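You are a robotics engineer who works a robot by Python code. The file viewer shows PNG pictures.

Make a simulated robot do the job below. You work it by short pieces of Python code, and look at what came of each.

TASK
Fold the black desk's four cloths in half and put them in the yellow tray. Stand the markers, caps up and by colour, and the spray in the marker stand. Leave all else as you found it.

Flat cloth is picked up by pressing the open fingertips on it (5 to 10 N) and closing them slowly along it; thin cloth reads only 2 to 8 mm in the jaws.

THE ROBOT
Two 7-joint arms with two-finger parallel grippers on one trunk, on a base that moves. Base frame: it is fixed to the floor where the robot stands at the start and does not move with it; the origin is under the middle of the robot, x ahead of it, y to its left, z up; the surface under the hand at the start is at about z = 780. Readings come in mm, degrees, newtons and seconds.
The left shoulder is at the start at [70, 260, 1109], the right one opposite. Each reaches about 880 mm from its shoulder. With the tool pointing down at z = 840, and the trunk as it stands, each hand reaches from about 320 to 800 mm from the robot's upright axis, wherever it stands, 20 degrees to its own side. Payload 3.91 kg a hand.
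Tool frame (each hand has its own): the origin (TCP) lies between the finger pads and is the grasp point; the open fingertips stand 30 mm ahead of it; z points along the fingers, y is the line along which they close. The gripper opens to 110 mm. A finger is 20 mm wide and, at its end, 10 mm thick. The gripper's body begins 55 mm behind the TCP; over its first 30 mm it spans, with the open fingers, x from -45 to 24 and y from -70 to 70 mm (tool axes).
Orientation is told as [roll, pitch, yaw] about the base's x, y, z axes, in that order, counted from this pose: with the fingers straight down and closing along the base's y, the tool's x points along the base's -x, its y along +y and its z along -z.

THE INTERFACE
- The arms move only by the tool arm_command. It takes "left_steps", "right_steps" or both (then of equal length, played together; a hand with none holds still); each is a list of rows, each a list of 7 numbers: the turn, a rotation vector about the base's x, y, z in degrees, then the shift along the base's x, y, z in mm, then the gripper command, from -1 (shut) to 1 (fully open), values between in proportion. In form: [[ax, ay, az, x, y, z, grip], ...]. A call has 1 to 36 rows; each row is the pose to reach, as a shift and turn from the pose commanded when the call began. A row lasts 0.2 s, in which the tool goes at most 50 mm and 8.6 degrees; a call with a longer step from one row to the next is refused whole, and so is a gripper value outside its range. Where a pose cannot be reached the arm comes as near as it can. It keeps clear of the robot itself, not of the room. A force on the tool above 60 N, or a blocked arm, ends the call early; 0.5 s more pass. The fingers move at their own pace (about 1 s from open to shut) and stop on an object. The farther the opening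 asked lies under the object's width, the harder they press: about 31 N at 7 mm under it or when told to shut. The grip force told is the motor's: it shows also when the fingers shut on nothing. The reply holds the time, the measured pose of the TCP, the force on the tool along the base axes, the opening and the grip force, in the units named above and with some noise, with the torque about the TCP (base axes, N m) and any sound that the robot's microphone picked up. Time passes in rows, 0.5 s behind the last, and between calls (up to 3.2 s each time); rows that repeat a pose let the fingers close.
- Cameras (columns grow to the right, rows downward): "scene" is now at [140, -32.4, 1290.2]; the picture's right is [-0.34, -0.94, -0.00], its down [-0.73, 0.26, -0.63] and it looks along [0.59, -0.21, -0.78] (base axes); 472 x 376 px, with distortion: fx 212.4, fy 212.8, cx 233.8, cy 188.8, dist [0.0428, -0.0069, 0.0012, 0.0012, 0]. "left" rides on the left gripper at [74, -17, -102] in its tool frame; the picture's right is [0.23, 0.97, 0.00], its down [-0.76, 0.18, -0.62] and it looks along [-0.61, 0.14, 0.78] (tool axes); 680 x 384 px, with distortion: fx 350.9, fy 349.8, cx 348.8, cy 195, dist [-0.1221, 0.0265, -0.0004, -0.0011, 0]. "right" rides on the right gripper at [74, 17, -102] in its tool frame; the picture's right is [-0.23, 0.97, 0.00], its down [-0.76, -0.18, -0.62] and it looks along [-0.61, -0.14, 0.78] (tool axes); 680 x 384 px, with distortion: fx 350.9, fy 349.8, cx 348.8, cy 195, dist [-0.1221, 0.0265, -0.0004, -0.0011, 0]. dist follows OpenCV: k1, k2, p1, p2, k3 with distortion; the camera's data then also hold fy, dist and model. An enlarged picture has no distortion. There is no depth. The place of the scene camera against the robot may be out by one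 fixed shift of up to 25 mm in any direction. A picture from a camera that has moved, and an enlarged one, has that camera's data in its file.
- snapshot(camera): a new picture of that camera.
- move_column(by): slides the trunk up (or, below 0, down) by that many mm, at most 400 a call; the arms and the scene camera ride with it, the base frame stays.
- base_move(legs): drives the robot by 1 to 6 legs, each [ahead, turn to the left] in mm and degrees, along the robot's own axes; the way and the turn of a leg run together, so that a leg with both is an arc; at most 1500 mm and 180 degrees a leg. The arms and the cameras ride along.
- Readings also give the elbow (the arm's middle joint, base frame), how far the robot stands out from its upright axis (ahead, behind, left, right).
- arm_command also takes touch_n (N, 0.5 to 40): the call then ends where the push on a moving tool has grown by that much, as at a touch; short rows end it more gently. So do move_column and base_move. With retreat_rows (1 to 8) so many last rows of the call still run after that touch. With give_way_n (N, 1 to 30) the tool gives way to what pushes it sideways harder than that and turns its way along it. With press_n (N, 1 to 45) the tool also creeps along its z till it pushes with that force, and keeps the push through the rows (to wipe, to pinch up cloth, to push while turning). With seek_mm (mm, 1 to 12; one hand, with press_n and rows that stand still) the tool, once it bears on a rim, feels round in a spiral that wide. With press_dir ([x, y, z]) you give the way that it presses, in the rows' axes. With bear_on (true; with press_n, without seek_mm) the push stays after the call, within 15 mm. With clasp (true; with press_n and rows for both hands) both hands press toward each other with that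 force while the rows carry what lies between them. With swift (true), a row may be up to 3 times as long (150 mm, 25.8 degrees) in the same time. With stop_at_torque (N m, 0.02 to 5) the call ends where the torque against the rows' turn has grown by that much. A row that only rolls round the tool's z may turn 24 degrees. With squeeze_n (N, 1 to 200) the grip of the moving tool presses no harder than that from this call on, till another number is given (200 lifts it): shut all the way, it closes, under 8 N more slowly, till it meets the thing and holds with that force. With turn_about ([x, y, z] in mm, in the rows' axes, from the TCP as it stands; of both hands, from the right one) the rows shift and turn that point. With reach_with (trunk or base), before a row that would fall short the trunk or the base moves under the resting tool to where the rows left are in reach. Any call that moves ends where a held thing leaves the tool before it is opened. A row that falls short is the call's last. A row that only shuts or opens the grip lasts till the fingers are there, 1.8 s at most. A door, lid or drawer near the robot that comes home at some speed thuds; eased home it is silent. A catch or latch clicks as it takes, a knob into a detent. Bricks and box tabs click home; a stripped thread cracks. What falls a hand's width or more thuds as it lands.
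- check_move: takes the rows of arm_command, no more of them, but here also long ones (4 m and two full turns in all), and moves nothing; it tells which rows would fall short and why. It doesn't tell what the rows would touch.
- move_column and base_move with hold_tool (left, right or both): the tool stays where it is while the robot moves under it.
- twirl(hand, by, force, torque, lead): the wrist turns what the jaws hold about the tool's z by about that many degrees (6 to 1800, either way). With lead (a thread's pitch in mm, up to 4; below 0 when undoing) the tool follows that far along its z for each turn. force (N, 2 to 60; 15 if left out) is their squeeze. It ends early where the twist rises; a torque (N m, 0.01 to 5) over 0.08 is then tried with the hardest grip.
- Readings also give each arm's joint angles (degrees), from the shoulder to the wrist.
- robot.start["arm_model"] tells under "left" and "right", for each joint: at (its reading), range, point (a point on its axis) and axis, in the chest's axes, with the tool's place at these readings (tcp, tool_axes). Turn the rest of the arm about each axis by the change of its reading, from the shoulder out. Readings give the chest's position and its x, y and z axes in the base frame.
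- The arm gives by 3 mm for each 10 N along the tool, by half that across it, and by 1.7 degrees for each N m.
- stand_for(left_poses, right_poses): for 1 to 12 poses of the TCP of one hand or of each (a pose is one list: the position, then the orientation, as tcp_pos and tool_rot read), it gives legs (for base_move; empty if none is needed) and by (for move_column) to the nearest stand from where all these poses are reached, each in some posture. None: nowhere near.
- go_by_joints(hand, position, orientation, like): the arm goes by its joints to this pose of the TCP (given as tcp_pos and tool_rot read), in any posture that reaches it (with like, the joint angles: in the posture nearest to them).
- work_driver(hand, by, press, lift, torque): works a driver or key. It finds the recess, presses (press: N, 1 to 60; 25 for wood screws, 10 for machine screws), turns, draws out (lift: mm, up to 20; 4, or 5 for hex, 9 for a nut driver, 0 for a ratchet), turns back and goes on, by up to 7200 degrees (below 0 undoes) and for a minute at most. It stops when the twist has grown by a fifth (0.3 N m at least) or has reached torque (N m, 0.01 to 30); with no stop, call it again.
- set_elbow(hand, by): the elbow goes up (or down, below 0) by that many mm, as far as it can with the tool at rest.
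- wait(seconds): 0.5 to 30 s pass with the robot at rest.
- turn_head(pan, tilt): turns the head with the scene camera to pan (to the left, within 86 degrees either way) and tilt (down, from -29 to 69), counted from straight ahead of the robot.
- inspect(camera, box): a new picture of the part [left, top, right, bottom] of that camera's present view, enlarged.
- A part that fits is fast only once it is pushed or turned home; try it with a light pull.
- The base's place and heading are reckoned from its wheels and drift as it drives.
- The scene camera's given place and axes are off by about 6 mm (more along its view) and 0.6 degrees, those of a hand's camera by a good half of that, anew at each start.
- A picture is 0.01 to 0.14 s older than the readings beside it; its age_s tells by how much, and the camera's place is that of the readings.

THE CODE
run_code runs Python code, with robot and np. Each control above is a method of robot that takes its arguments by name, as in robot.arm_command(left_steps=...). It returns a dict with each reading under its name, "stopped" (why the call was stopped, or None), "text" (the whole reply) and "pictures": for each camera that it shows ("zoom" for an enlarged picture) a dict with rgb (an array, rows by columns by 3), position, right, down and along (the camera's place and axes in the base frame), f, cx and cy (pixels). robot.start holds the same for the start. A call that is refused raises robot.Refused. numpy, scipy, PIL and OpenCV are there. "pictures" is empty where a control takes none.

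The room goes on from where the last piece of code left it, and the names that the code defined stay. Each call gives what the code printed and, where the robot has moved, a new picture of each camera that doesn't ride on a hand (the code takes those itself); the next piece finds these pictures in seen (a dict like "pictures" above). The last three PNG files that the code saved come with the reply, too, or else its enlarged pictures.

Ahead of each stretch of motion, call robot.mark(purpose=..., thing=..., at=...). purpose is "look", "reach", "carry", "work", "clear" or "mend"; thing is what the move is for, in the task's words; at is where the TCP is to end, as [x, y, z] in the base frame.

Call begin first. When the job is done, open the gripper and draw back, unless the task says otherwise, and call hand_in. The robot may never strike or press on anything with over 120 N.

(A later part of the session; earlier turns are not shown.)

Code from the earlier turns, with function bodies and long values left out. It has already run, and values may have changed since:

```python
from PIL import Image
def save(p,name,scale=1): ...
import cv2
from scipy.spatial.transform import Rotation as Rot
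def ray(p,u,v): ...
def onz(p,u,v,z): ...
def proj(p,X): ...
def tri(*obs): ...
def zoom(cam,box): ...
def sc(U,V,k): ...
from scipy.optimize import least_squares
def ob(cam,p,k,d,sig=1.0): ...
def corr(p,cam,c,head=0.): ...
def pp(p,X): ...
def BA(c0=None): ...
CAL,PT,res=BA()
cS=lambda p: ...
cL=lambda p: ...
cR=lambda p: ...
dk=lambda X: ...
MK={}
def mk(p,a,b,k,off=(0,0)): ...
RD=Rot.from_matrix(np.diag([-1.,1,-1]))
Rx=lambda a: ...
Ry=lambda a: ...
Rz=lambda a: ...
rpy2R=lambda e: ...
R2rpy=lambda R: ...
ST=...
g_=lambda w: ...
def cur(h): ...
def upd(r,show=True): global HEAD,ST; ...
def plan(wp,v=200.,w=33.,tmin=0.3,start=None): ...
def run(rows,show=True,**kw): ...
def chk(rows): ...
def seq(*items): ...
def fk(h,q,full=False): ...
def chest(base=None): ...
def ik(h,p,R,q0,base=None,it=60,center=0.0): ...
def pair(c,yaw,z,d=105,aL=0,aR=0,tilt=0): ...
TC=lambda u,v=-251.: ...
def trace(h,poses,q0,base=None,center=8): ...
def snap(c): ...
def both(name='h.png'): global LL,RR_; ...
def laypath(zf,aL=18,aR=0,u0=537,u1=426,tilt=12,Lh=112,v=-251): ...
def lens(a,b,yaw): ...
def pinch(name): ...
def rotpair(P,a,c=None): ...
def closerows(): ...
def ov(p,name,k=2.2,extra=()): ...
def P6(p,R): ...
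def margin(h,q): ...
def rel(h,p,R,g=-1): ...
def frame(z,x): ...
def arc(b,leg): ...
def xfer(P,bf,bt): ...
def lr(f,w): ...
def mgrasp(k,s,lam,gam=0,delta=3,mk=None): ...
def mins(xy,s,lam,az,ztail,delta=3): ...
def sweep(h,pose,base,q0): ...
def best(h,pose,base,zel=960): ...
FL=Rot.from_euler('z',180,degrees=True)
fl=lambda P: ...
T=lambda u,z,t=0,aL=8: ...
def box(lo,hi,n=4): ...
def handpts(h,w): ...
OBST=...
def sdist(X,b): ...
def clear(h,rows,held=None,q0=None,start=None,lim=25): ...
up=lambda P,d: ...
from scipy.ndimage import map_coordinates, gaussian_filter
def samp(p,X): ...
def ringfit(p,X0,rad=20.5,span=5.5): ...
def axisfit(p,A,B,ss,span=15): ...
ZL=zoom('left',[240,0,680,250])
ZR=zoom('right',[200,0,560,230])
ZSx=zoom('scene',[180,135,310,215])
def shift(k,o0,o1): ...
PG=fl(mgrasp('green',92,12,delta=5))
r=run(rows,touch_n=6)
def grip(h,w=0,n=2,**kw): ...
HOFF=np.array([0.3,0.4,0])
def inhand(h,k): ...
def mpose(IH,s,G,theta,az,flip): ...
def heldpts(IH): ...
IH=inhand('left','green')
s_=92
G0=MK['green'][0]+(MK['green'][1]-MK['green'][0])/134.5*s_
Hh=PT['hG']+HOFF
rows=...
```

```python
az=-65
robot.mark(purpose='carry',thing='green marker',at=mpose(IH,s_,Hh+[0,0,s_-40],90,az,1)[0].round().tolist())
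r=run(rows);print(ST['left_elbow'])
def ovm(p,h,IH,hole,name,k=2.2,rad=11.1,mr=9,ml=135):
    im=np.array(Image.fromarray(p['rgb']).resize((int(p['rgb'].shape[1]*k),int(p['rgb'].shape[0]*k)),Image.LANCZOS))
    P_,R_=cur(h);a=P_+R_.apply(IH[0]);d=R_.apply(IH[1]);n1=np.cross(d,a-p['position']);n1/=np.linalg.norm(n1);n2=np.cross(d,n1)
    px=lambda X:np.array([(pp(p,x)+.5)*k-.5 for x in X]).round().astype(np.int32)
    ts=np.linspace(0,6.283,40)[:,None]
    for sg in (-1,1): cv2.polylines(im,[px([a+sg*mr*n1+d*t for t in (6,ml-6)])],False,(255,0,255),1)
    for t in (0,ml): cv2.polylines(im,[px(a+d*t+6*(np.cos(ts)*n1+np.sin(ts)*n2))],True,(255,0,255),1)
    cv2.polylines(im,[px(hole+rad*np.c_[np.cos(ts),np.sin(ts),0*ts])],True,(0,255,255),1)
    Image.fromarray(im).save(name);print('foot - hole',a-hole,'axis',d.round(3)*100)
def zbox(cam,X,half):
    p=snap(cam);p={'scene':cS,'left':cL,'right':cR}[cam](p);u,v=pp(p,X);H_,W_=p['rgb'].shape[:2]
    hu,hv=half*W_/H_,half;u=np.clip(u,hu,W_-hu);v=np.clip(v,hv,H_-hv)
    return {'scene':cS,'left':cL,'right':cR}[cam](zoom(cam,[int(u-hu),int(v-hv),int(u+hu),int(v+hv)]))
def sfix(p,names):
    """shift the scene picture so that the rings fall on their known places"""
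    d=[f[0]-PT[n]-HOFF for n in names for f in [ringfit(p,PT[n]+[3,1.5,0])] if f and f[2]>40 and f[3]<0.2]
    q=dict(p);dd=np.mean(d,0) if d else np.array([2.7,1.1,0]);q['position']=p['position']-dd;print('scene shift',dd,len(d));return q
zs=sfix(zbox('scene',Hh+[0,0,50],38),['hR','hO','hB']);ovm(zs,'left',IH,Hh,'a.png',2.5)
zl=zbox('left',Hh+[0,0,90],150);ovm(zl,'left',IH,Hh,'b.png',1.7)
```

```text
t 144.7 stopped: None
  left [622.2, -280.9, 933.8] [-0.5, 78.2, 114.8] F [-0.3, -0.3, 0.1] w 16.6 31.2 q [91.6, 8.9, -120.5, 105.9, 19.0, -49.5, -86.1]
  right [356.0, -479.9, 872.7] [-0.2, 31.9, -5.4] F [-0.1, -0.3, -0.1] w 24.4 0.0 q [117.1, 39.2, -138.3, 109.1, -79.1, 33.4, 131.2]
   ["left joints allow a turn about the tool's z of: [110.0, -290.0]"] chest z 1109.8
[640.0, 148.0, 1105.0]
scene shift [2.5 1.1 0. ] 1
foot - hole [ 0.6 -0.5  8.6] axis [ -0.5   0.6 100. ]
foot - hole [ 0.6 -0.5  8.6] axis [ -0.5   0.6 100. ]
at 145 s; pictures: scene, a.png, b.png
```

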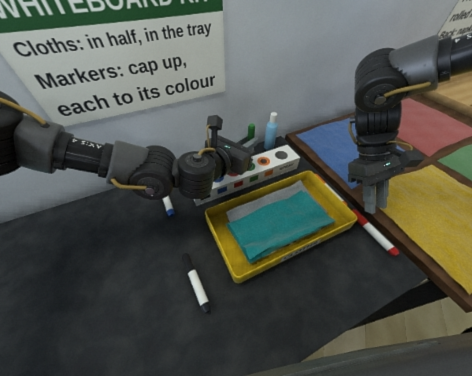

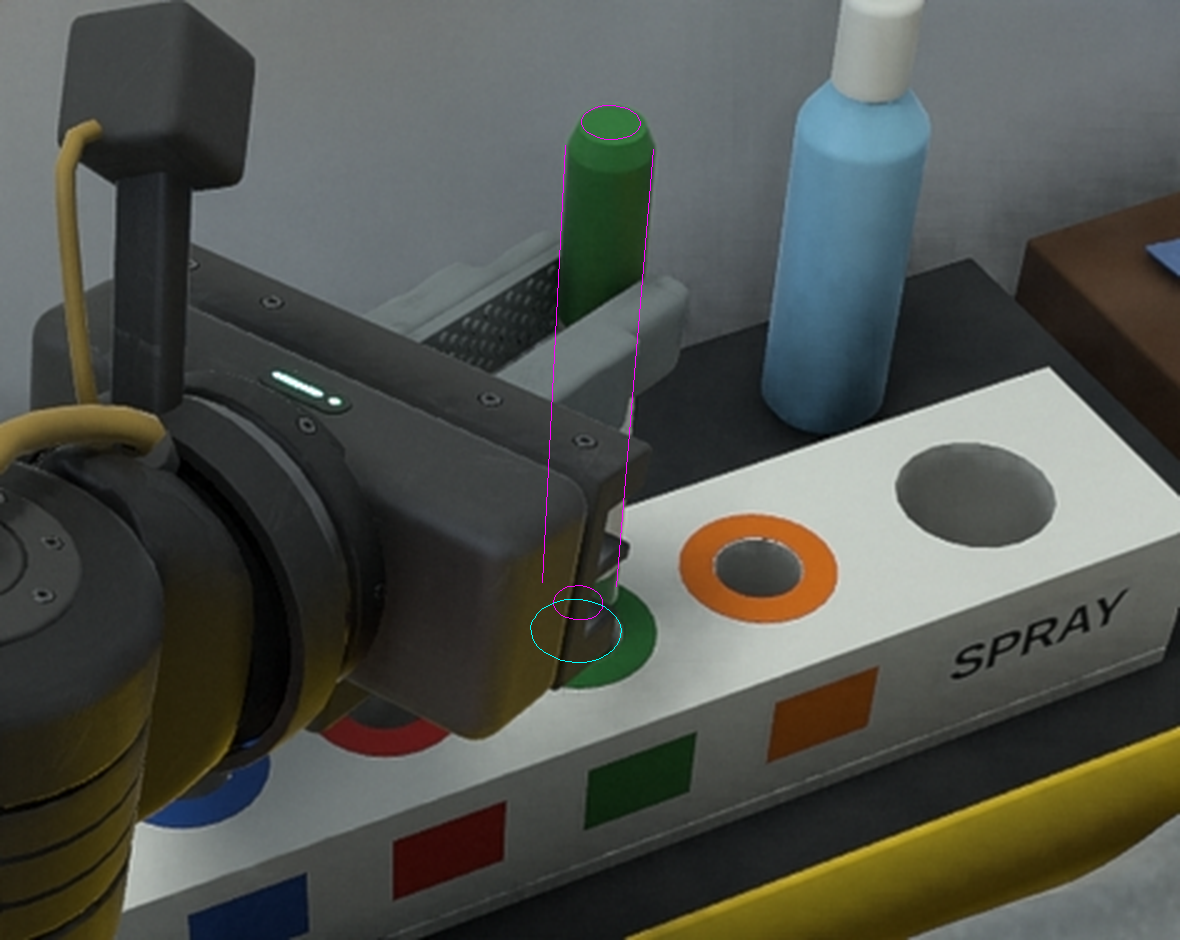

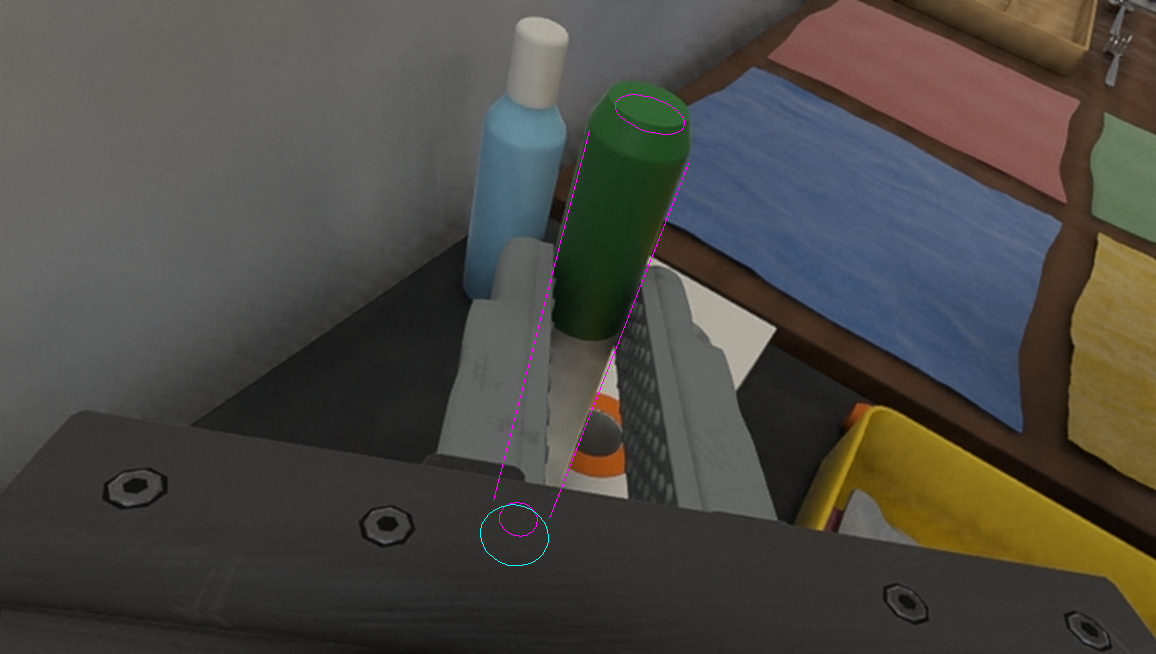

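```python
def lower(h,IH,s_,Hh,az,flip,depth=44,tn=4):
    P1=mpose(IH,s_,Hh+[0,0,s_+2],90,az,flip);P2=mpose(IH,s_,Hh+[0,0,s_-depth],90,az,flip)
    r=run(plan({h:[(*P1,0,0.4),(*P2,0,1.5)]}),touch_n=tn)
    p,R=cur(h);print('foot',p+R.apply(IH[0])-Hh);return r
r=lower('left',IH,s_,Hh,az,1)
zs=sfix(zbox('scene',Hh+[0,0,50],38),['hO']);ovm(zs,'left',IH,Hh,'a.png',2)
```

```text
t 147.5 stopped: None
  left [622.8, -281.1, 881.9] [-1.3, 77.5, 113.6] F [-0.3, 0.0, 0.9] w 16.6 31.0 q [86.2, 7.4, -125.0, 101.2, 27.0, -46.8, -92.0]
  right [355.9, -479.9, 872.8] [-0.2, 31.9, -5.4] F [0.0, -0.2, -0.1] w 24.4 0.2 q [117.1, 39.2, -138.3, 109.1, -79.1, 33.4, 131.2]
   ["left joints allow a turn about the tool's z of: [100.0, -300.0]"] chest z 1110.3
foot [  0.8   0.4 -43.6]
scene shift [2.5 1.  0. ] 1
foot - hole [  0.8   0.4 -43.6] axis [ -0.2  -0.7 100. ]
at 148 s; pictures: scene, a.png
```

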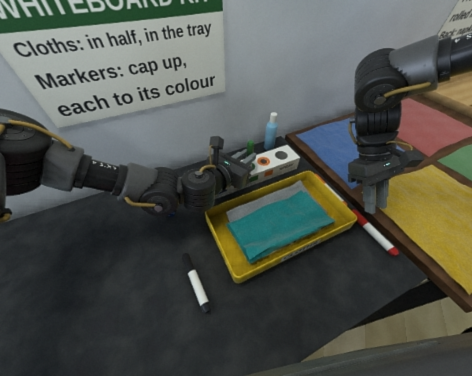

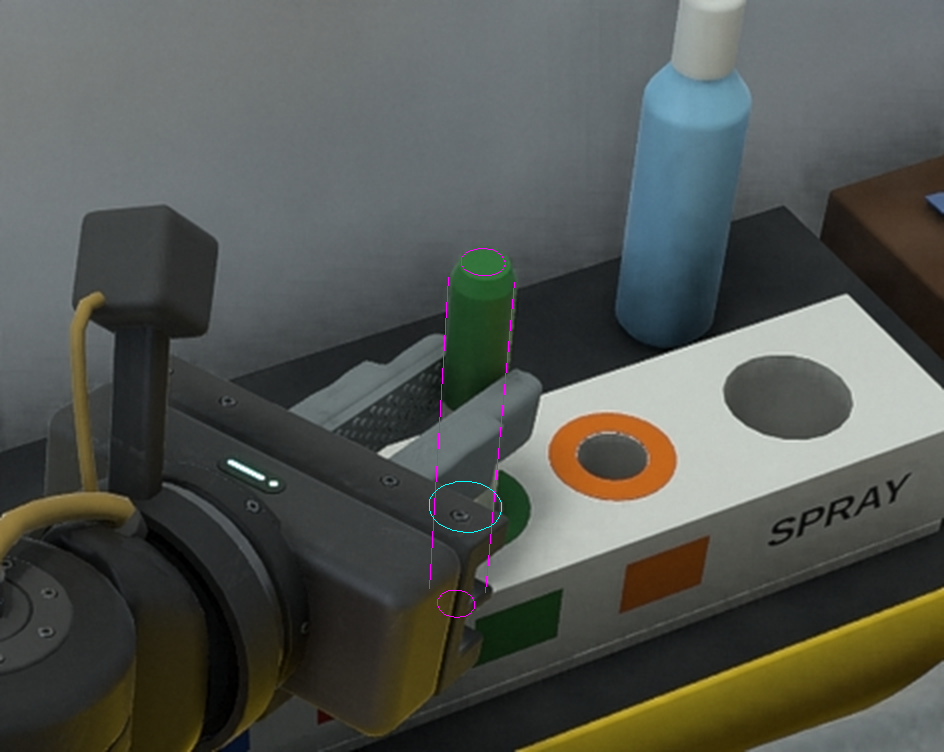

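```python
def addmk(n,key): 
    c_=dk(PT[key]);OBST[n]=([c_[0]-10,c_[1]-10,829],[c_[0]+10,c_[1]+10,919])
addmk('greenM','hG')
p,R=cur('left');PB=fl(mgrasp('blue',77,0,delta=6.5))
back=lambda p,R,d,dz=0:(p-R.apply([0,0,d])+[0,0,dz],R)
def slerp(R0,R1,f): return Rot.from_rotvec((R1*R0.inv()).as_rotvec()*f)*R0
W=[(p,R,28,0.7),(*back(p,R,45,8),30,0.6),(np.array([625,-135,915.]),slerp(R,PB[1],0.5),28),(PB[0]+[-14,0,62],slerp(R,PB[1],0.93),27),(*up(PB,35),27,0.6)]
rows=plan({'left':W});rr=chk(rows);clear('left',rows)
if 'every row' in rr['text']:
    robot.mark(purpose='reach',thing='blue marker',at=PB[0].round().tolist())
    r=run(rows)
    ZL=zoom('left',[200,0,640,250]);print('blue',axisfit(cL(ZL),*MK['blue'],[20,30,40,50,60,70,80,85]));save(ZL,'a.png',1.5)
    save(zoom('scene',[150,110,330,245]),'c.png',2)
```

```text
24 rows: every row is in reach
  clear left {('fingers', 'greenM'): (-6.9, 1), ('body', 'stack'): (23.5, 1), ('body', 'stand'): (21.0, 3), ('cam', 'wall'): (9.8, 24)} q [ 107.   11. -121.   91.  -62.   17.    4.] err 0.1 elbow z min 1067
t 152.7 stopped: None
  left [685.1, -47.9, 846.6] [-0.1, 0.2, 176.0] F [0.0, 0.0, 0.1] w 28.5 0.0 q [104.3, 12.6, -115.3, 89.9, -68.0, 13.8, 2.0]
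  right [356.0, -480.1, 872.5] [-0.2, 31.9, -5.4] F [-0.1, -0.3, -0.2] w 24.4 0.1 q [117.1, 39.2, -138.3, 109.1, -79.1, 33.4, 131.2]
   ["left joints allow a turn about the tool's z of: [180.0, -170.0]"] chest z 1109.6
blue [(20.0, 0.4, 18.0), (30.0, 0.5, 18.2), (40.0, 0.5, 18.2), (50.0, 0.5, 18.2), (60.0, 0.6, 18.0), (70.0, 0.5, 18.2), (80.0, 0.5, 18.2), (85.0, 0.6, 18.0)]
at 153 s; pictures: scene, a.png, c.png
```

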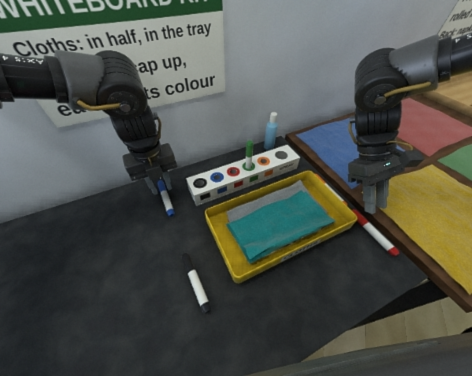

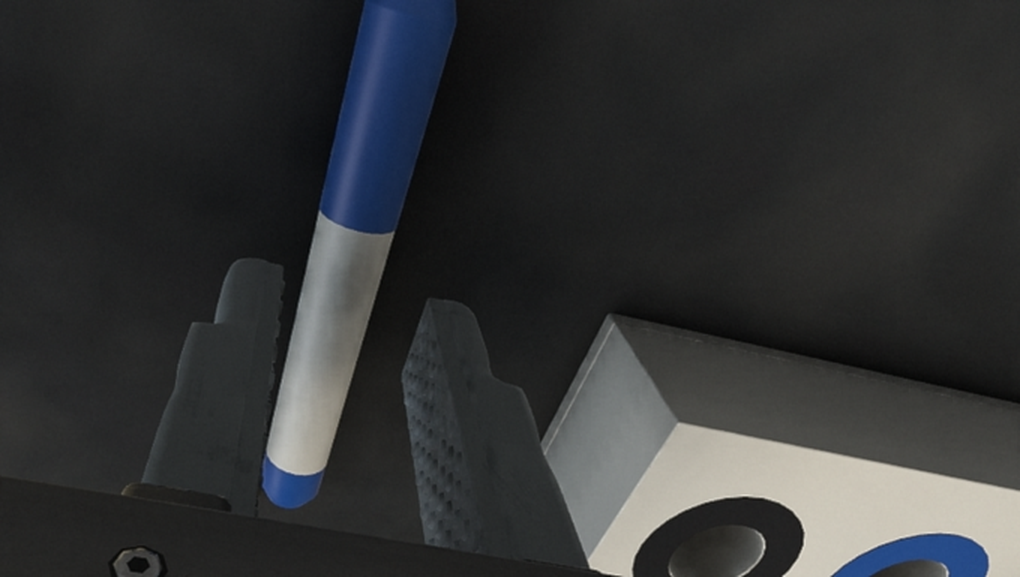

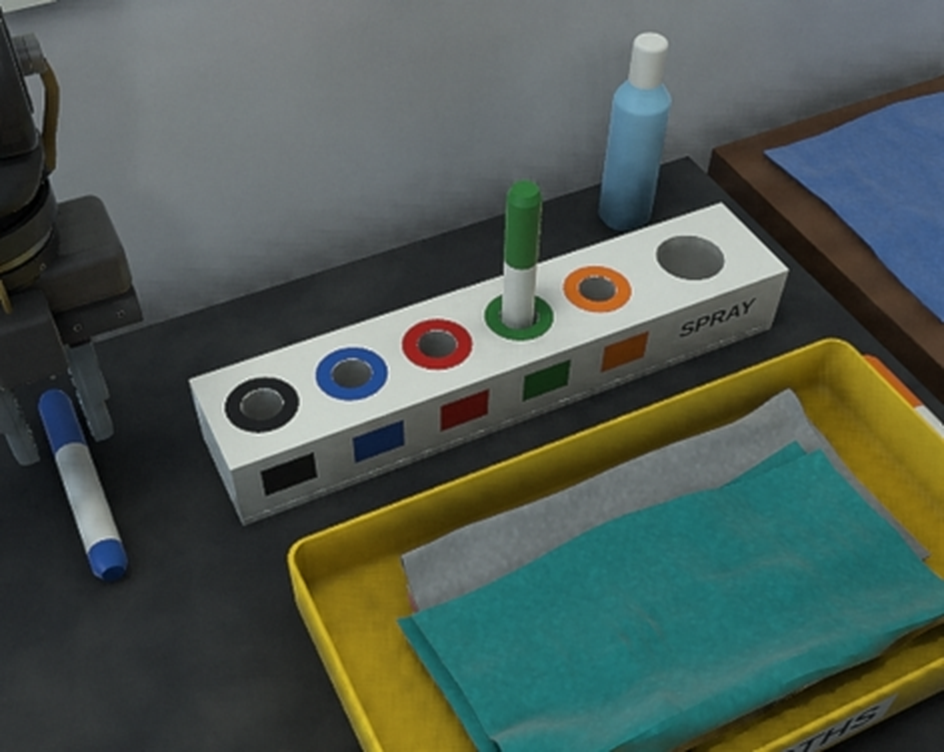

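```python
shift('blue',0.4,0.4);PB=fl(mgrasp('blue',77,0,delta=6.5))
r=run(plan({'left':[(*up(PB,15),27,0.4),(*PB,27,0.7)]}),touch_n=6)
if r['stopped'] is None: grip('left')
IH=inhand('left','blue');print(IH)
s_=77;G0=MK['blue'][0]+(MK['blue'][1]-MK['blue'][0])/134.5*s_;Hh=PT['hB']+HOFF
for az in (-80,-70):
    W=[mpose(IH,s_,G0+[-6,0,45],5,-4,1),mpose(IH,s_,G0+[-25,-15,108],38,-4+0.3*(az+4),1),mpose(IH,s_,[645,-140,928],72,-4+0.75*(az+4),1),mpose(IH,s_,Hh+[0,5,s_+20],89,az,1),mpose(IH,s_,Hh+[0,0,s_+8],90,az,1)]
    rows=plan({'left':[(*w,0) for w in W]},tmin=0.5)
    rows2=plan({'left':[(*w,0) for w in W+[mpose(IH,s_,Hh+[0,0,s_-27],90,az,1)]]},tmin=0.5)
    print(az);chk(rows2);clear('left',rows,heldpts(IH));clear('left',rows2)
```

```text
t 154.5 stopped: None
  left [685.6, -47.4, 812.9] [-0.1, 0.3, 176.0] F [-0.1, 0.0, 0.0] w 28.5 0.0 q [100.7, 12.2, -116.5, 88.5, -66.1, 10.8, 1.3]
  right [356.1, -479.9, 872.6] [-0.2, 31.9, -5.4] F [-0.1, -0.3, -0.1] w 24.4 0.1 q [117.1, 39.2, -138.3, 109.1, -79.1, 33.4, 131.2]
   ["left joints allow a turn about the tool's z of: [180.0, -170.0]"] chest z 1109.6
t 155.5 stopped: None
  left [685.7, -47.6, 812.9] [0.0, -0.2, 176.0] F [-0.2, 0.2, 0.2] w 16.6 30.9 q [100.6, 12.3, -116.5, 88.2, -66.1, 11.3, 0.9]
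  right [356.0, -479.9, 872.6] [-0.2, 31.9, -5.4] F [0.0, -0.3, -0.1] w 24.4 0.1 q [117.1, 39.2, -138.3, 109.1, -79.1, 33.4, 131.2]
   ["left joints allow a turn about the tool's z of: [180.0, -170.0]"] chest z 1109.6
(array([-77. ,   0. ,  24.2]), array([ 1.,  0., -0.]))
-80
25 rows: every row is in reach
  clear left {('fingers', 'desk'): (17.0, 1), ('cam', 'wall'): (13.8, 1), ('held', 'desk'): (12.8, 1), ('held', 'stand'): (4.7, 23)} q [  61.   34.  -91.  110.   14.  -12. -119.] err 0.0 elbow z min 949
  clear left {('fingers', 'desk'): (17.5, 1), ('cam', 'wall'): (14.0, 1), ('body', 'stand'): (5.0, 25), ('body', 'tray'): (14.0, 25)} q [  58.   33.  -92.  107.   17.   -9. -122.] err 0.2 elbow z min 930
-70
24 rows: every row is in reach
  clear left {('fingers', 'desk'): (16.9, 1), ('cam', 'wall'): (13.8, 1), ('held', 'desk'): (12.8, 1), ('held', 'stand'): (4.7, 22)} q [  57.   31.  -89.  115.   22.  -26. -127.] err 0.0 elbow z min 923
  clear left {('fingers', 'desk'): (17.4, 1), ('cam', 'wall'): (13.9, 1), ('body', 'stack'): (13.5, 24), ('body', 'stand'): (5.0, 24), ('body', 'tray'): (14.0, 24), ('j5', 'desk'): (23.4, 24)} q [  53.   30.  -90.  111.   24.  -22. -130.] err 0.2 elbow z min 904
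at 156 s; pictures: scene
```

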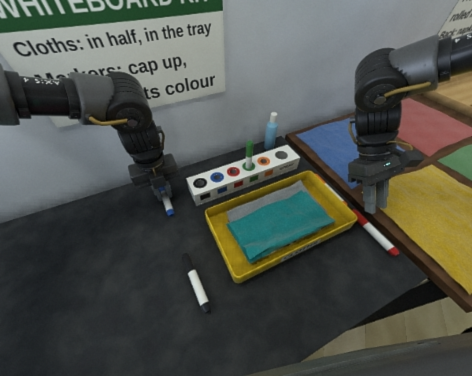

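```python
az=-80
W=[mpose(IH,s_,G0+[-6,0,45],5,-4,1),mpose(IH,s_,G0+[-25,-15,108],38,-4+0.3*(az+4),1),mpose(IH,s_,[645,-140,928],72,-4+0.75*(az+4),1),mpose(IH,s_,Hh+[0,5,s_+20],89,az,1),mpose(IH,s_,Hh+[0,0,s_+8],90,az,1)]
rows=plan({'left':[(*w,0) for w in W]},tmin=0.5)
robot.mark(purpose='carry',thing='blue marker',at=mpose(IH,s_,Hh+[0,0,s_-26],90,az,1)[0].round().tolist())
r=run(rows);print(ST['left_elbow'])
zs=sfix(zbox('scene',Hh+[0,0,50],42),['hR','hO']);ovm(zs,'left',IH,Hh,'a.png',2.5)
```

```text
t 160.8 stopped: None
  left [635.4, -175.2, 913.4] [-146.6, 89.8, -46.8] F [-0.8, -0.2, 0.1] w 16.6 30.8 q [61.1, 33.5, -91.1, 110.0, 15.1, -11.7, -119.3]
  right [356.0, -479.9, 872.6] [-0.2, 31.9, -5.4] F [0.0, -0.1, 0.0] w 24.4 0.0 q [116.9, 39.2, -138.3, 109.1, -79.0, 33.3, 131.2]
   ["left joints allow a turn about the tool's z of: [60.0, -310.0]"] chest z 1111.0
[607.0, 319.0, 950.0]
scene shift [2.5 1.  0. ] 1
foot - hole [-0.1  0.   7.7] axis [ -0.3   0.6 100. ]
at 161 s; pictures: scene, a.png
```

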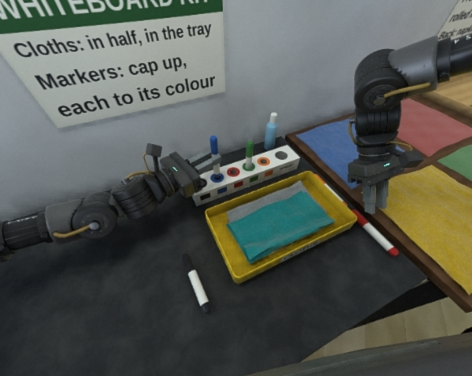

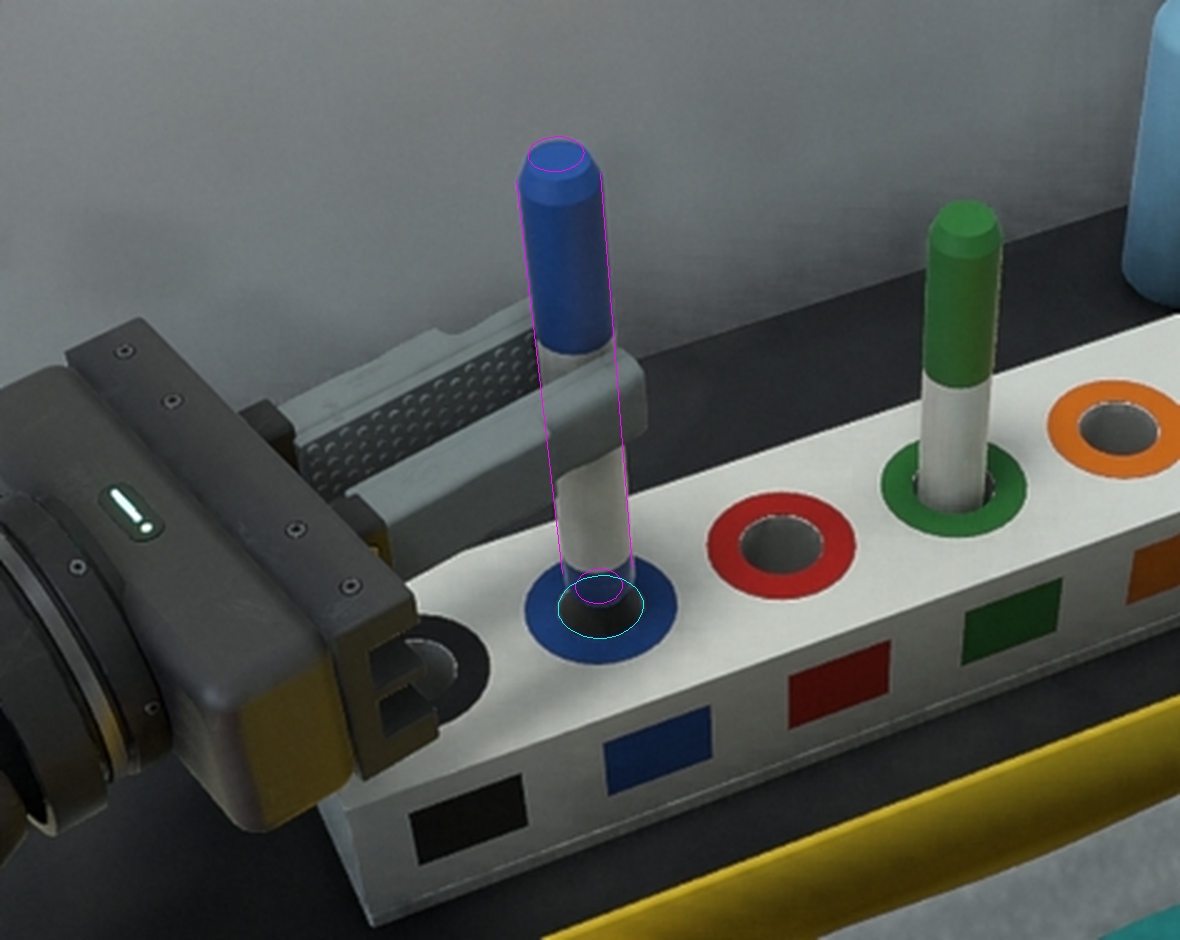

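```python
r=lower('left',IH,s_,Hh,az,1,depth=27)
p,R=cur('left');ft=p+R.apply(IH[0])-Hh
if ft[2]<-20:
    addmk('blueM','hB')
    PK=fl(mgrasp('black',98,30,delta=2.5))
    W=[(p,R,22,0.8),(p,R,27,0.4),(*back(p,R,40,14),30,0.6),(np.array([570,-85,925.]),slerp(R,PK[1],0.5),30),(PK[0]+[8,0,70],slerp(R,PK[1],0.93),30),(*up(PK,40),30,0.6)]
    rows=plan({'left':W});rr=chk(rows);clear('left',rows)
```

```text
t 163.1 stopped: None
  left [636.3, -175.7, 879.2] [-4.2, 89.5, 96.1] F [-0.7, -0.1, 0.1] w 16.6 30.9 q [57.8, 32.5, -91.9, 106.6, 16.8, -9.4, -121.8]
  right [356.0, -479.9, 872.6] [-0.2, 31.9, -5.4] F [0.0, -0.1, -0.2] w 24.4 0.0 q [116.9, 39.2, -138.3, 109.1, -79.0, 33.3, 131.2]
   ["left joints allow a turn about the tool's z of: [60.0, -310.0]"] chest z 1111.0
foot [  0.8   0.4 -26.7]
33 rows: every row is in reach
  clear left {('fingers', 'blueM'): (-6.9, 1), ('body', 'tray'): (14.6, 1), ('body', 'stand'): (5.7, 6)} q [  99.   16. -108.  117.  -57.   28.   31.] err 0.1 elbow z min 931
at 163 s; pictures: scene
```

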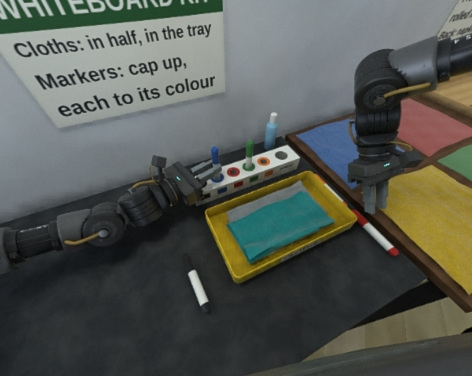

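```python
robot.mark(purpose='reach',thing='black marker',at=PK[0].round().tolist())
r=run(rows)
ZL=zoom('left',[200,0,640,250]);print('black',axisfit(cL(ZL),*MK['black'],[20,30,40,50,60,70,80,85]));save(ZL,'a.png',1.5)
save(zoom('scene',[150,110,330,245]),'c.png',2)
```

```text
t 170.5 stopped: None
  left [463.2, -34.3, 853.3] [0.3, -29.9, 178.6] F [-0.3, 0.1, 0.2] w 29.0 0.0 q [100.5, 15.8, -108.8, 117.4, -55.7, 27.7, 32.1]
  right [356.0, -479.7, 873.0] [-0.2, 31.9, -5.4] F [0.0, -0.2, -0.2] w 24.4 0.0 q [117.4, 39.2, -138.3, 109.2, -79.2, 33.6, 131.1]
   ["left joints allow a turn about the tool's z of: [210.0, -140.0]"] chest z 1108.1
black [(20.0, 1.4, 18.4), (30.0, 1.5, 18.2), (40.0, 1.5, 18.2), (50.0, 1.6, 18.0), (60.0, 1.7, 18.2), (70.0, 1.7, 18.2), (80.0, 1.7, 18.2), (85.0, 1.7, 18.2)]
at 170 s; pictures: scene, a.png, c.png
```

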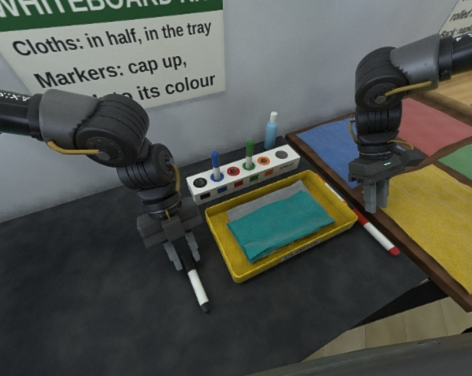

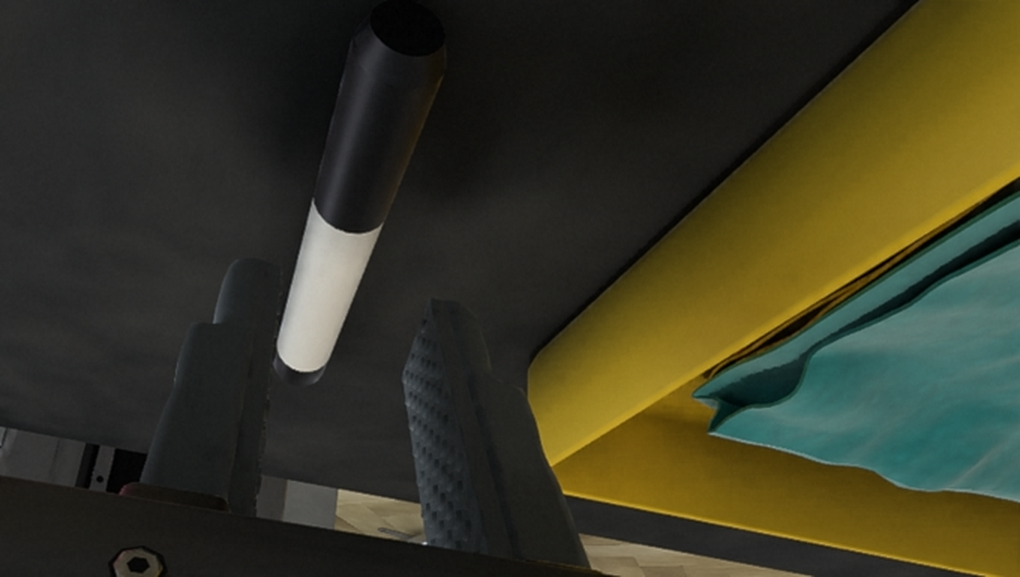

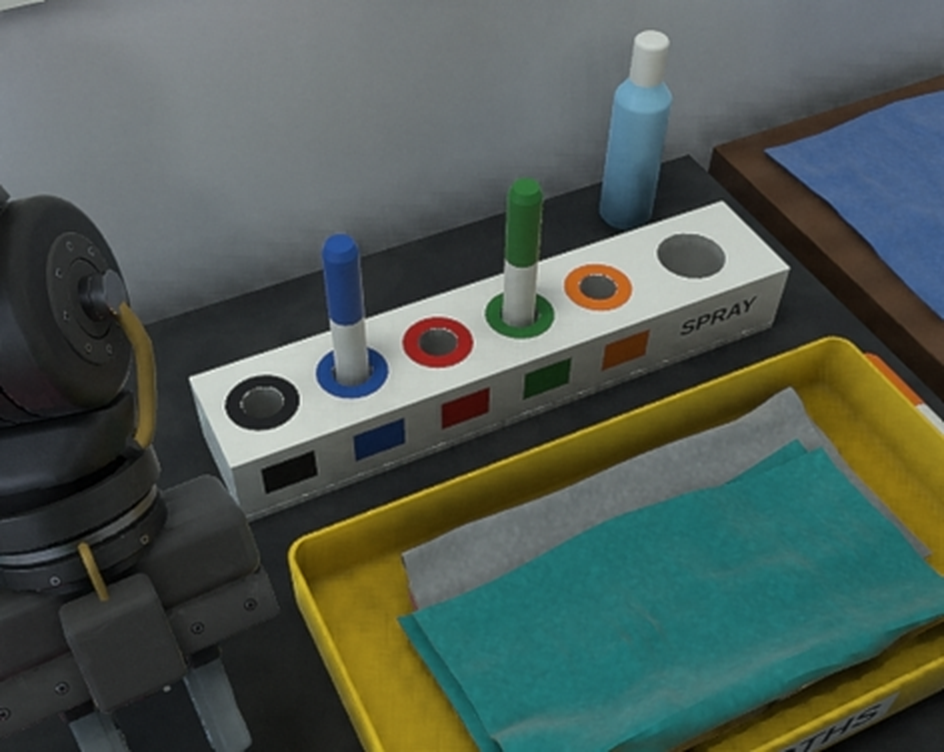

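```python
shift('black',1.3,1.9);PK=fl(mgrasp('black',98,30,delta=2.5))
rows=plan({'left':[(*up(PK,15),29,0.4),(*PK,29,0.7)]});clear('left',rows)
r=run(rows,touch_n=6)
if r['stopped'] is None: grip('left')
IH=inhand('left','black');print(IH)
s_=98;A,B=MK['black'];G0=A+(B-A)/np.linalg.norm(B-A)*s_;Hh=PT['hK']+HOFF
def carryK(az): return [mpose(IH,s_,G0+[4,0,45],6,-2,1),mpose(IH,s_,G0+[55,-15,120],42,-2+0.35*(az+2),1),mpose(IH,s_,[590,-110,948],76,-2+0.8*(az+2),1),mpose(IH,s_,Hh+[-4,3,s_+20],89,az,1),mpose(IH,s_,Hh+[0,0,s_+8],90,az,1)]
for az in (-75,-60,-45):
    W=carryK(az)
    rows=plan({'left':[(*w,0) for w in W]},tmin=0.5)
    rows2=plan({'left':[(*w,0) for w in W+[mpose(IH,s_,Hh+[0,0,s_-44],90,az,1)]]},tmin=0.5)
    print(az);chk(rows2);clear('left',rows,heldpts(IH));clear('left',rows2)
```

```text
clear left {('fingers', 'desk'): (1.8, 6)} q [  96.   15. -112.  115.  -55.   24.   29.] err 0.0 elbow z min 1137
t 172.6 stopped: None
  left [465.0, -33.4, 812.6] [0.3, -29.9, 178.6] F [-0.2, 0.3, 0.4] w 29.0 0.1 q [96.0, 15.0, -111.6, 114.7, -55.3, 23.7, 28.5]
  right [356.0, -479.9, 872.7] [-0.2, 31.9, -5.4] F [0.0, -0.2, -0.2] w 24.4 0.1 q [117.3, 39.2, -138.3, 109.2, -79.2, 33.6, 131.2]
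   ["left joints allow a turn about the tool's z of: [200.0, -140.0]"] chest z 1108.1
t 174.0 stopped: None
  left [464.7, -33.4, 812.4] [-0.1, -30.1, 178.8] F [-0.2, 0.3, 0.2] w 16.6 31.1 q [96.0, 14.8, -111.7, 114.5, -55.5, 24.0, 28.5]
  right [356.0, -479.9, 872.6] [-0.2, 31.9, -5.4] F [0.0, -0.2, -0.1] w 24.4 0.0 q [117.3, 39.2, -138.3, 109.2, -79.2, 33.6, 131.2]
   ["left joints allow a turn about the tool's z of: [200.0, -140.0]"] chest z 1108.1
(array([-85.3,   0. ,  76.5]), array([ 0.9,  0. , -0.5]))
-75
25 rows: every row is in reach
  clear left {('fingers', 'desk'): (16.1, 1), ('held', 'desk'): (12.0, 1), ('held', 'stand'): (4.7, 22)} q [ 88.  37. -92. 122. -30. -27. -77.] err 0.1 elbow z min 1095
  clear left {('fingers', 'desk'): (15.7, 1)} q [ 80.  37. -94. 120. -24. -29. -87.] err 0.0 elbow z min 1052
-60
23 rows: every row is in reach
  clear left {('fingers', 'desk'): (15.5, 1), ('held', 'desk'): (11.6, 1), ('held', 'stand'): (4.7, 21)} q [ 93.  30. -96. 128. -41. -47. -54.] err 0.1 elbow z min 1120
  clear left {('fingers', 'desk'): (16.0, 1)} q [ 82.  32. -96. 125. -29. -50. -70.] err 0.0 elbow z min 1060
-45
22 rows: every row is in reach
  clear left {('fingers', 'desk'): (15.3, 1), ('held', 'desk'): (11.4, 1), ('held', 'stand'): (4.7, 20)} q [ 108.   12. -110.  129.  -65.  -56.   -2.] err 0.1 elbow z min 1148
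  clear left {('fingers', 'desk'): (15.8, 1)} q [  99.   13. -112.  126.  -58.  -64.  -12.] err 0.1 elbow z min 1149
at 174 s; pictures: scene
```

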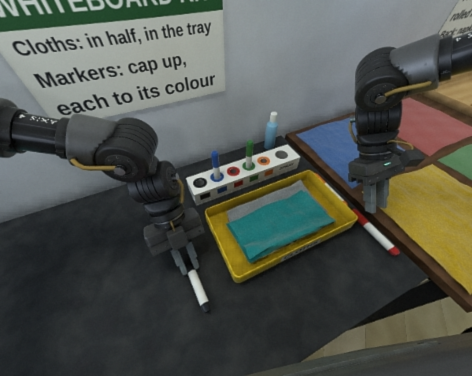

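```python
az=-60;rows=plan({'left':[(*w,0) for w in carryK(az)]},tmin=0.5)
robot.mark(purpose='carry',thing='black marker',at=mpose(IH,s_,Hh+[0,0,s_-44],90,az,1)[0].round().tolist())
r=run(rows);print(ST['left_elbow'])
zs=sfix(zbox('scene',Hh+[0,-30,50],45),['hR','hO']);ovm(zs,'left',IH,Hh,'a.png',2.5)
zl=zbox('left',Hh+[0,0,70],150);ovm(zl,'left',IH,Hh,'b.png',1.5)
```

```text
t 178.7 stopped: None
  left [632.2, -126.8, 949.2] [0.3, 60.2, 120.4] F [-0.1, -0.2, 0.1] w 16.6 30.5 q [93.9, 30.3, -98.9, 127.7, -37.2, -47.3, -54.8]
  right [355.9, -480.1, 872.5] [-0.1, 31.9, -5.4] F [-0.3, -0.1, -0.2] w 24.4 0.0 q [117.0, 39.2, -138.3, 109.1, -79.0, 33.3, 131.2]
   ["left joints allow a turn about the tool's z of: [120.0, -230.0]"] chest z 1110.9
[649.0, 285.0, 1130.0]
scene shift [2.6 1.1 0. ] 1
foot - hole [ 0.4 -0.5  8.5] axis [ -0.    0.6 100. ]
foot - hole [ 0.4 -0.5  8.5] axis [ -0.    0.6 100. ]
at 179 s; pictures: scene, a.png, b.png
```

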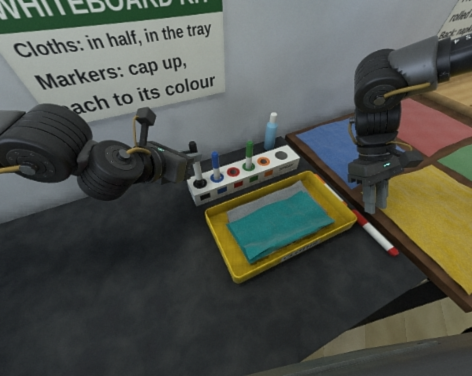

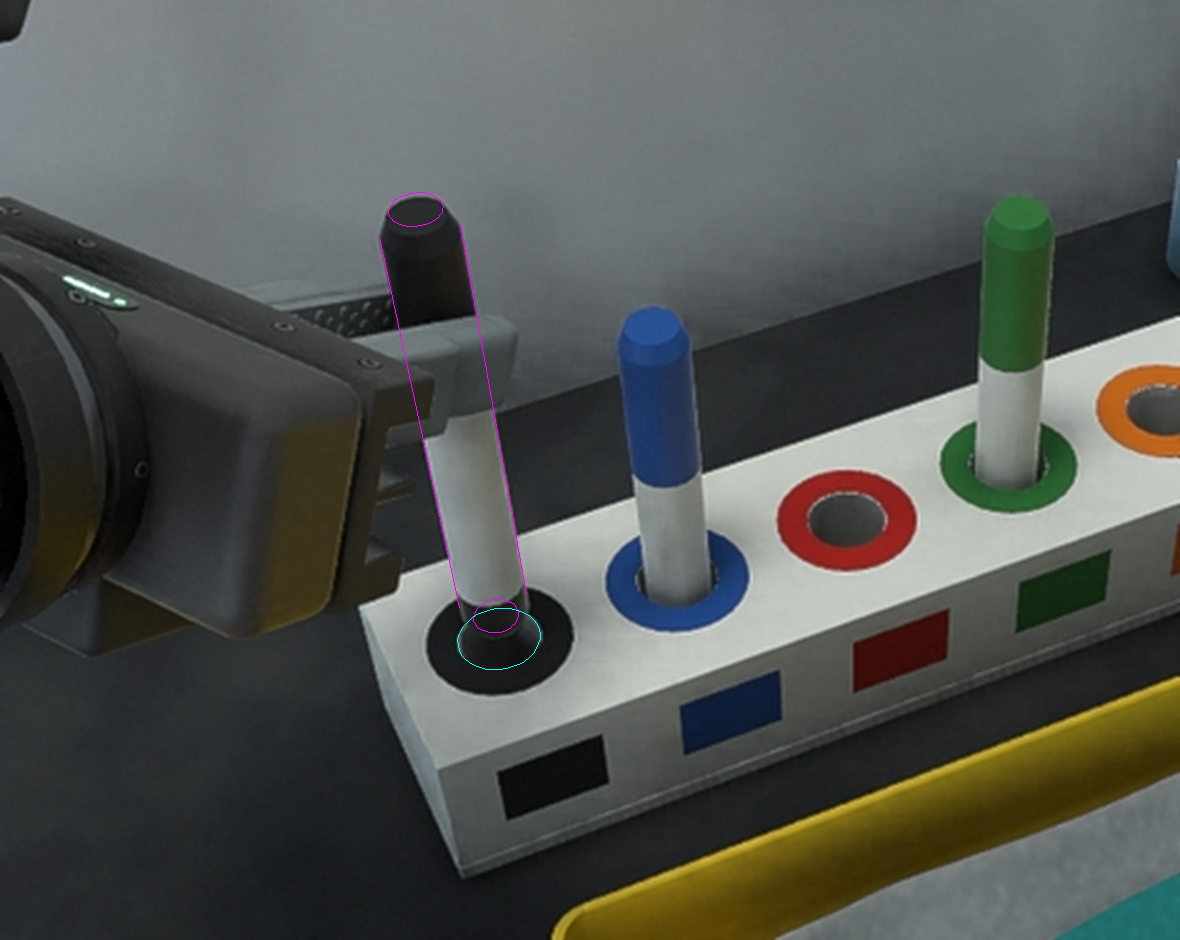

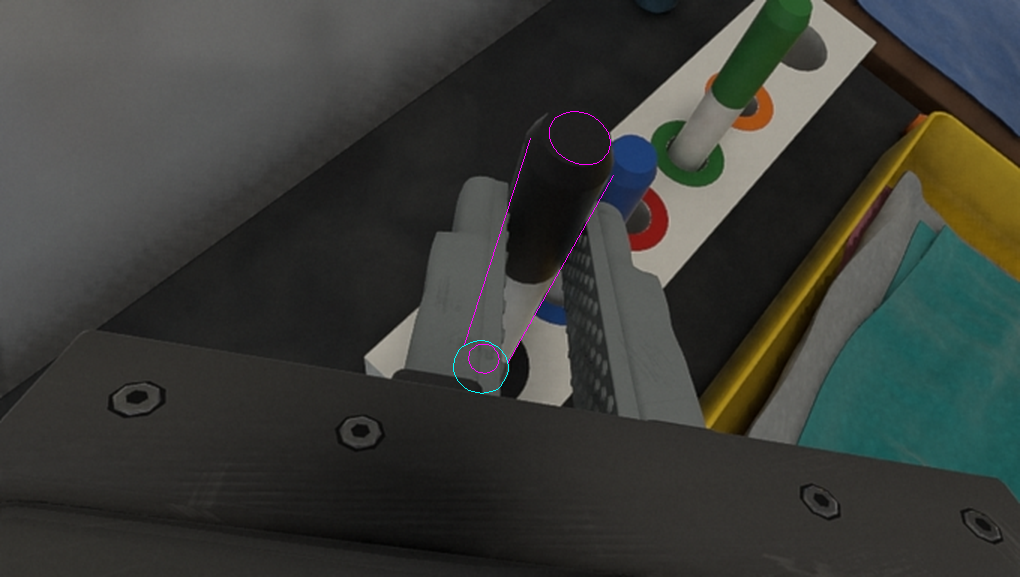

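```python
r=lower('left',IH,s_,Hh,az,1,depth=44)
p,R=cur('left');ft=p+R.apply(IH[0])-Hh
if ft[2]<-38:
    addmk('blackM','hK')
    W=[(p,R,28,0.7),(*back(p,R,45,4),32,0.6),(np.array([565,25,995.]),Rz(-8)*R,110)]
    rows=plan({'left':W});rr=chk(rows);clear('left',rows)
    if 'every row' in rr['text']:
        robot.mark(purpose='clear',thing='black marker',at=[565,25,995])
        r=run(rows)
ZR=zoom('right',[200,0,560,230]);print('red',axisfit(cR(ZR),*MK['red'],[22,30,40,50,60,70,80]))
save(zoom('scene',[150,110,330,245]),'c.png',2)
```

```text
t 181.4 stopped: None
  left [631.6, -126.8, 898.3] [-0.1, 59.7, 120.1] F [-0.2, 0.2, 3.5] w 16.6 31.0 q [84.3, 31.4, -99.2, 125.1, -27.6, -50.4, -69.0]
  right [355.6, -479.6, 872.9] [-0.2, 31.9, -5.4] F [-0.2, -0.1, -0.1] w 24.4 0.0 q [116.9, 39.2, -138.3, 109.1, -79.0, 33.3, 131.2]
   ["left joints allow a turn about the tool's z of: [100.0, -250.0]"] chest z 1111.1
foot [ -0.3   0.6 -42.6]
11 rows: left hand would fall short: row 9, 10, 11 (row 9: joint 4 at its end (1 is at the shoulder); short by 7.0 mm and 0.0 degrees; the last pose is in reach with the trunk moved by 150.0 mm; with reach_with the robot looks for a place from which the rows are in reach)
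  clear left {('fingers', 'blackM'): (-8.0, 1), ('fingers', 'blueM'): (23.8, 4)} q [ 132.   49. -147.  144.   -0.  -23.  -73.] err 30.0 elbow z min 1072
red [(22.0, -0.1, 18.2), (30.0, -0.1, 18.2), (40.0, -0.0, 18.0), (50.0, -0.0, 18.0), (60.0, 0.1, 18.2), (70.0, 0.1, 18.2), (80.0, 0.1, 18.2)]
at 181 s; pictures: scene, c.png
```

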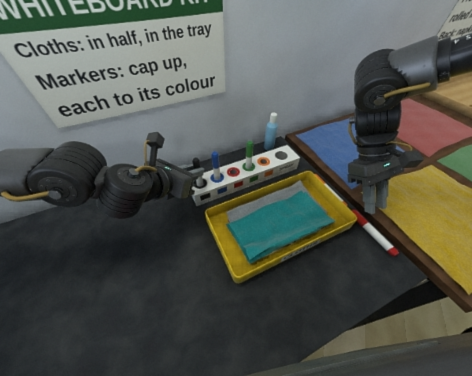

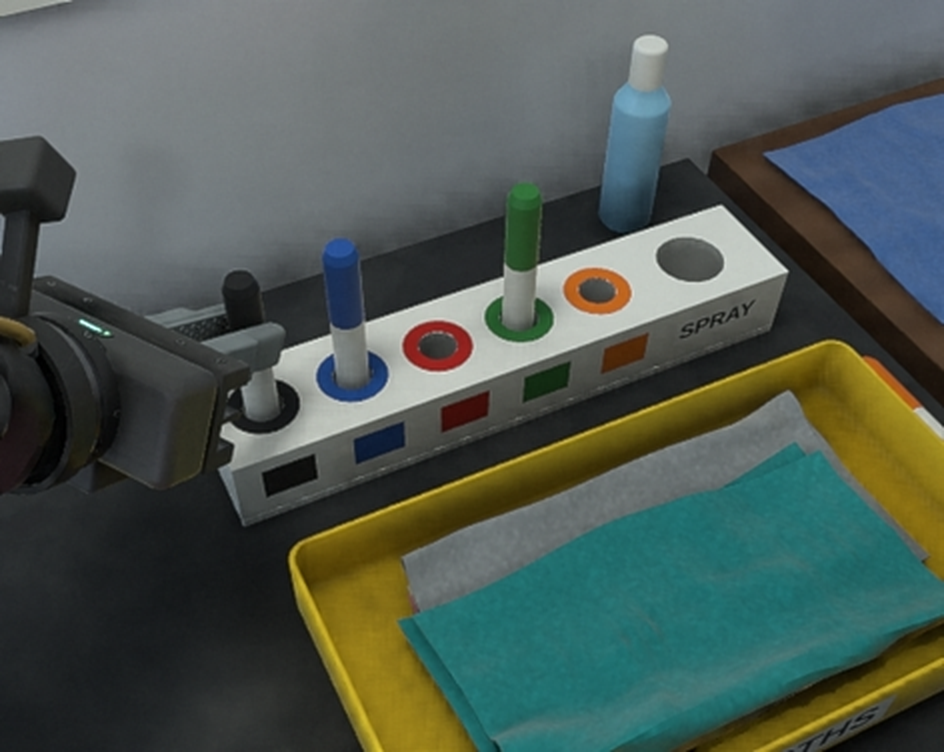

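```python
Rp=Rz(-68)*Ry(-38)*RD*FL
W=[(p,R,28,0.7),(*back(p,R,45,4),32,0.6),(np.array([600,20,975.]),Rp,110)]
rows=plan({'left':W});rr=chk(rows);clear('left',rows)
if 'every row' in rr['text']:
    robot.mark(purpose='clear',thing='black marker',at=[600,20,975])
    r=run(rows)
    PRd=mgrasp('red',98,32,delta=2.3)
    rows=plan({'right':[(*up(PRd,20),25,0.5),(*PRd,25,0.8)]});chk(rows);clear('right',rows)
    both()
```

```text
11 rows: every row is in reach
  clear left {('fingers', 'blackM'): (-8.0, 1), ('fingers', 'blueM'): (23.7, 4)} q [ 114.   46. -103.  140.  -53.  -13.  -46.] err 0.0 elbow z min 1072
t 184.6 stopped: None
  left [600.2, 20.3, 973.3] [0.4, 38.0, 111.9] F [-0.1, -0.3, 0.1] w 109.9 0.0 q [114.2, 46.7, -103.1, 139.6, -52.8, -12.0, -46.5]
  right [356.0, -480.0, 872.6] [-0.2, 31.9, -5.4] F [0.1, -0.1, -0.2] w 24.4 0.0 q [117.1, 39.2, -138.3, 109.1, -79.1, 33.4, 131.2]
   ["left joints allow a turn about the tool's z of: [120.0, -220.0]"] chest z 1110.0
7 rows: every row is in reach
  clear right {('fingers', 'tray'): (3.0, 5), ('fingers', 'desk'): (1.8, 7), ('body', 'stack'): (9.3, 7), ('body', 'tray'): (15.3, 7)} q [ 109.   38. -139.  106.  -74.   28.  131.] err 0.0 elbow z min 1188
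at 185 s; pictures: scene, h.png
```

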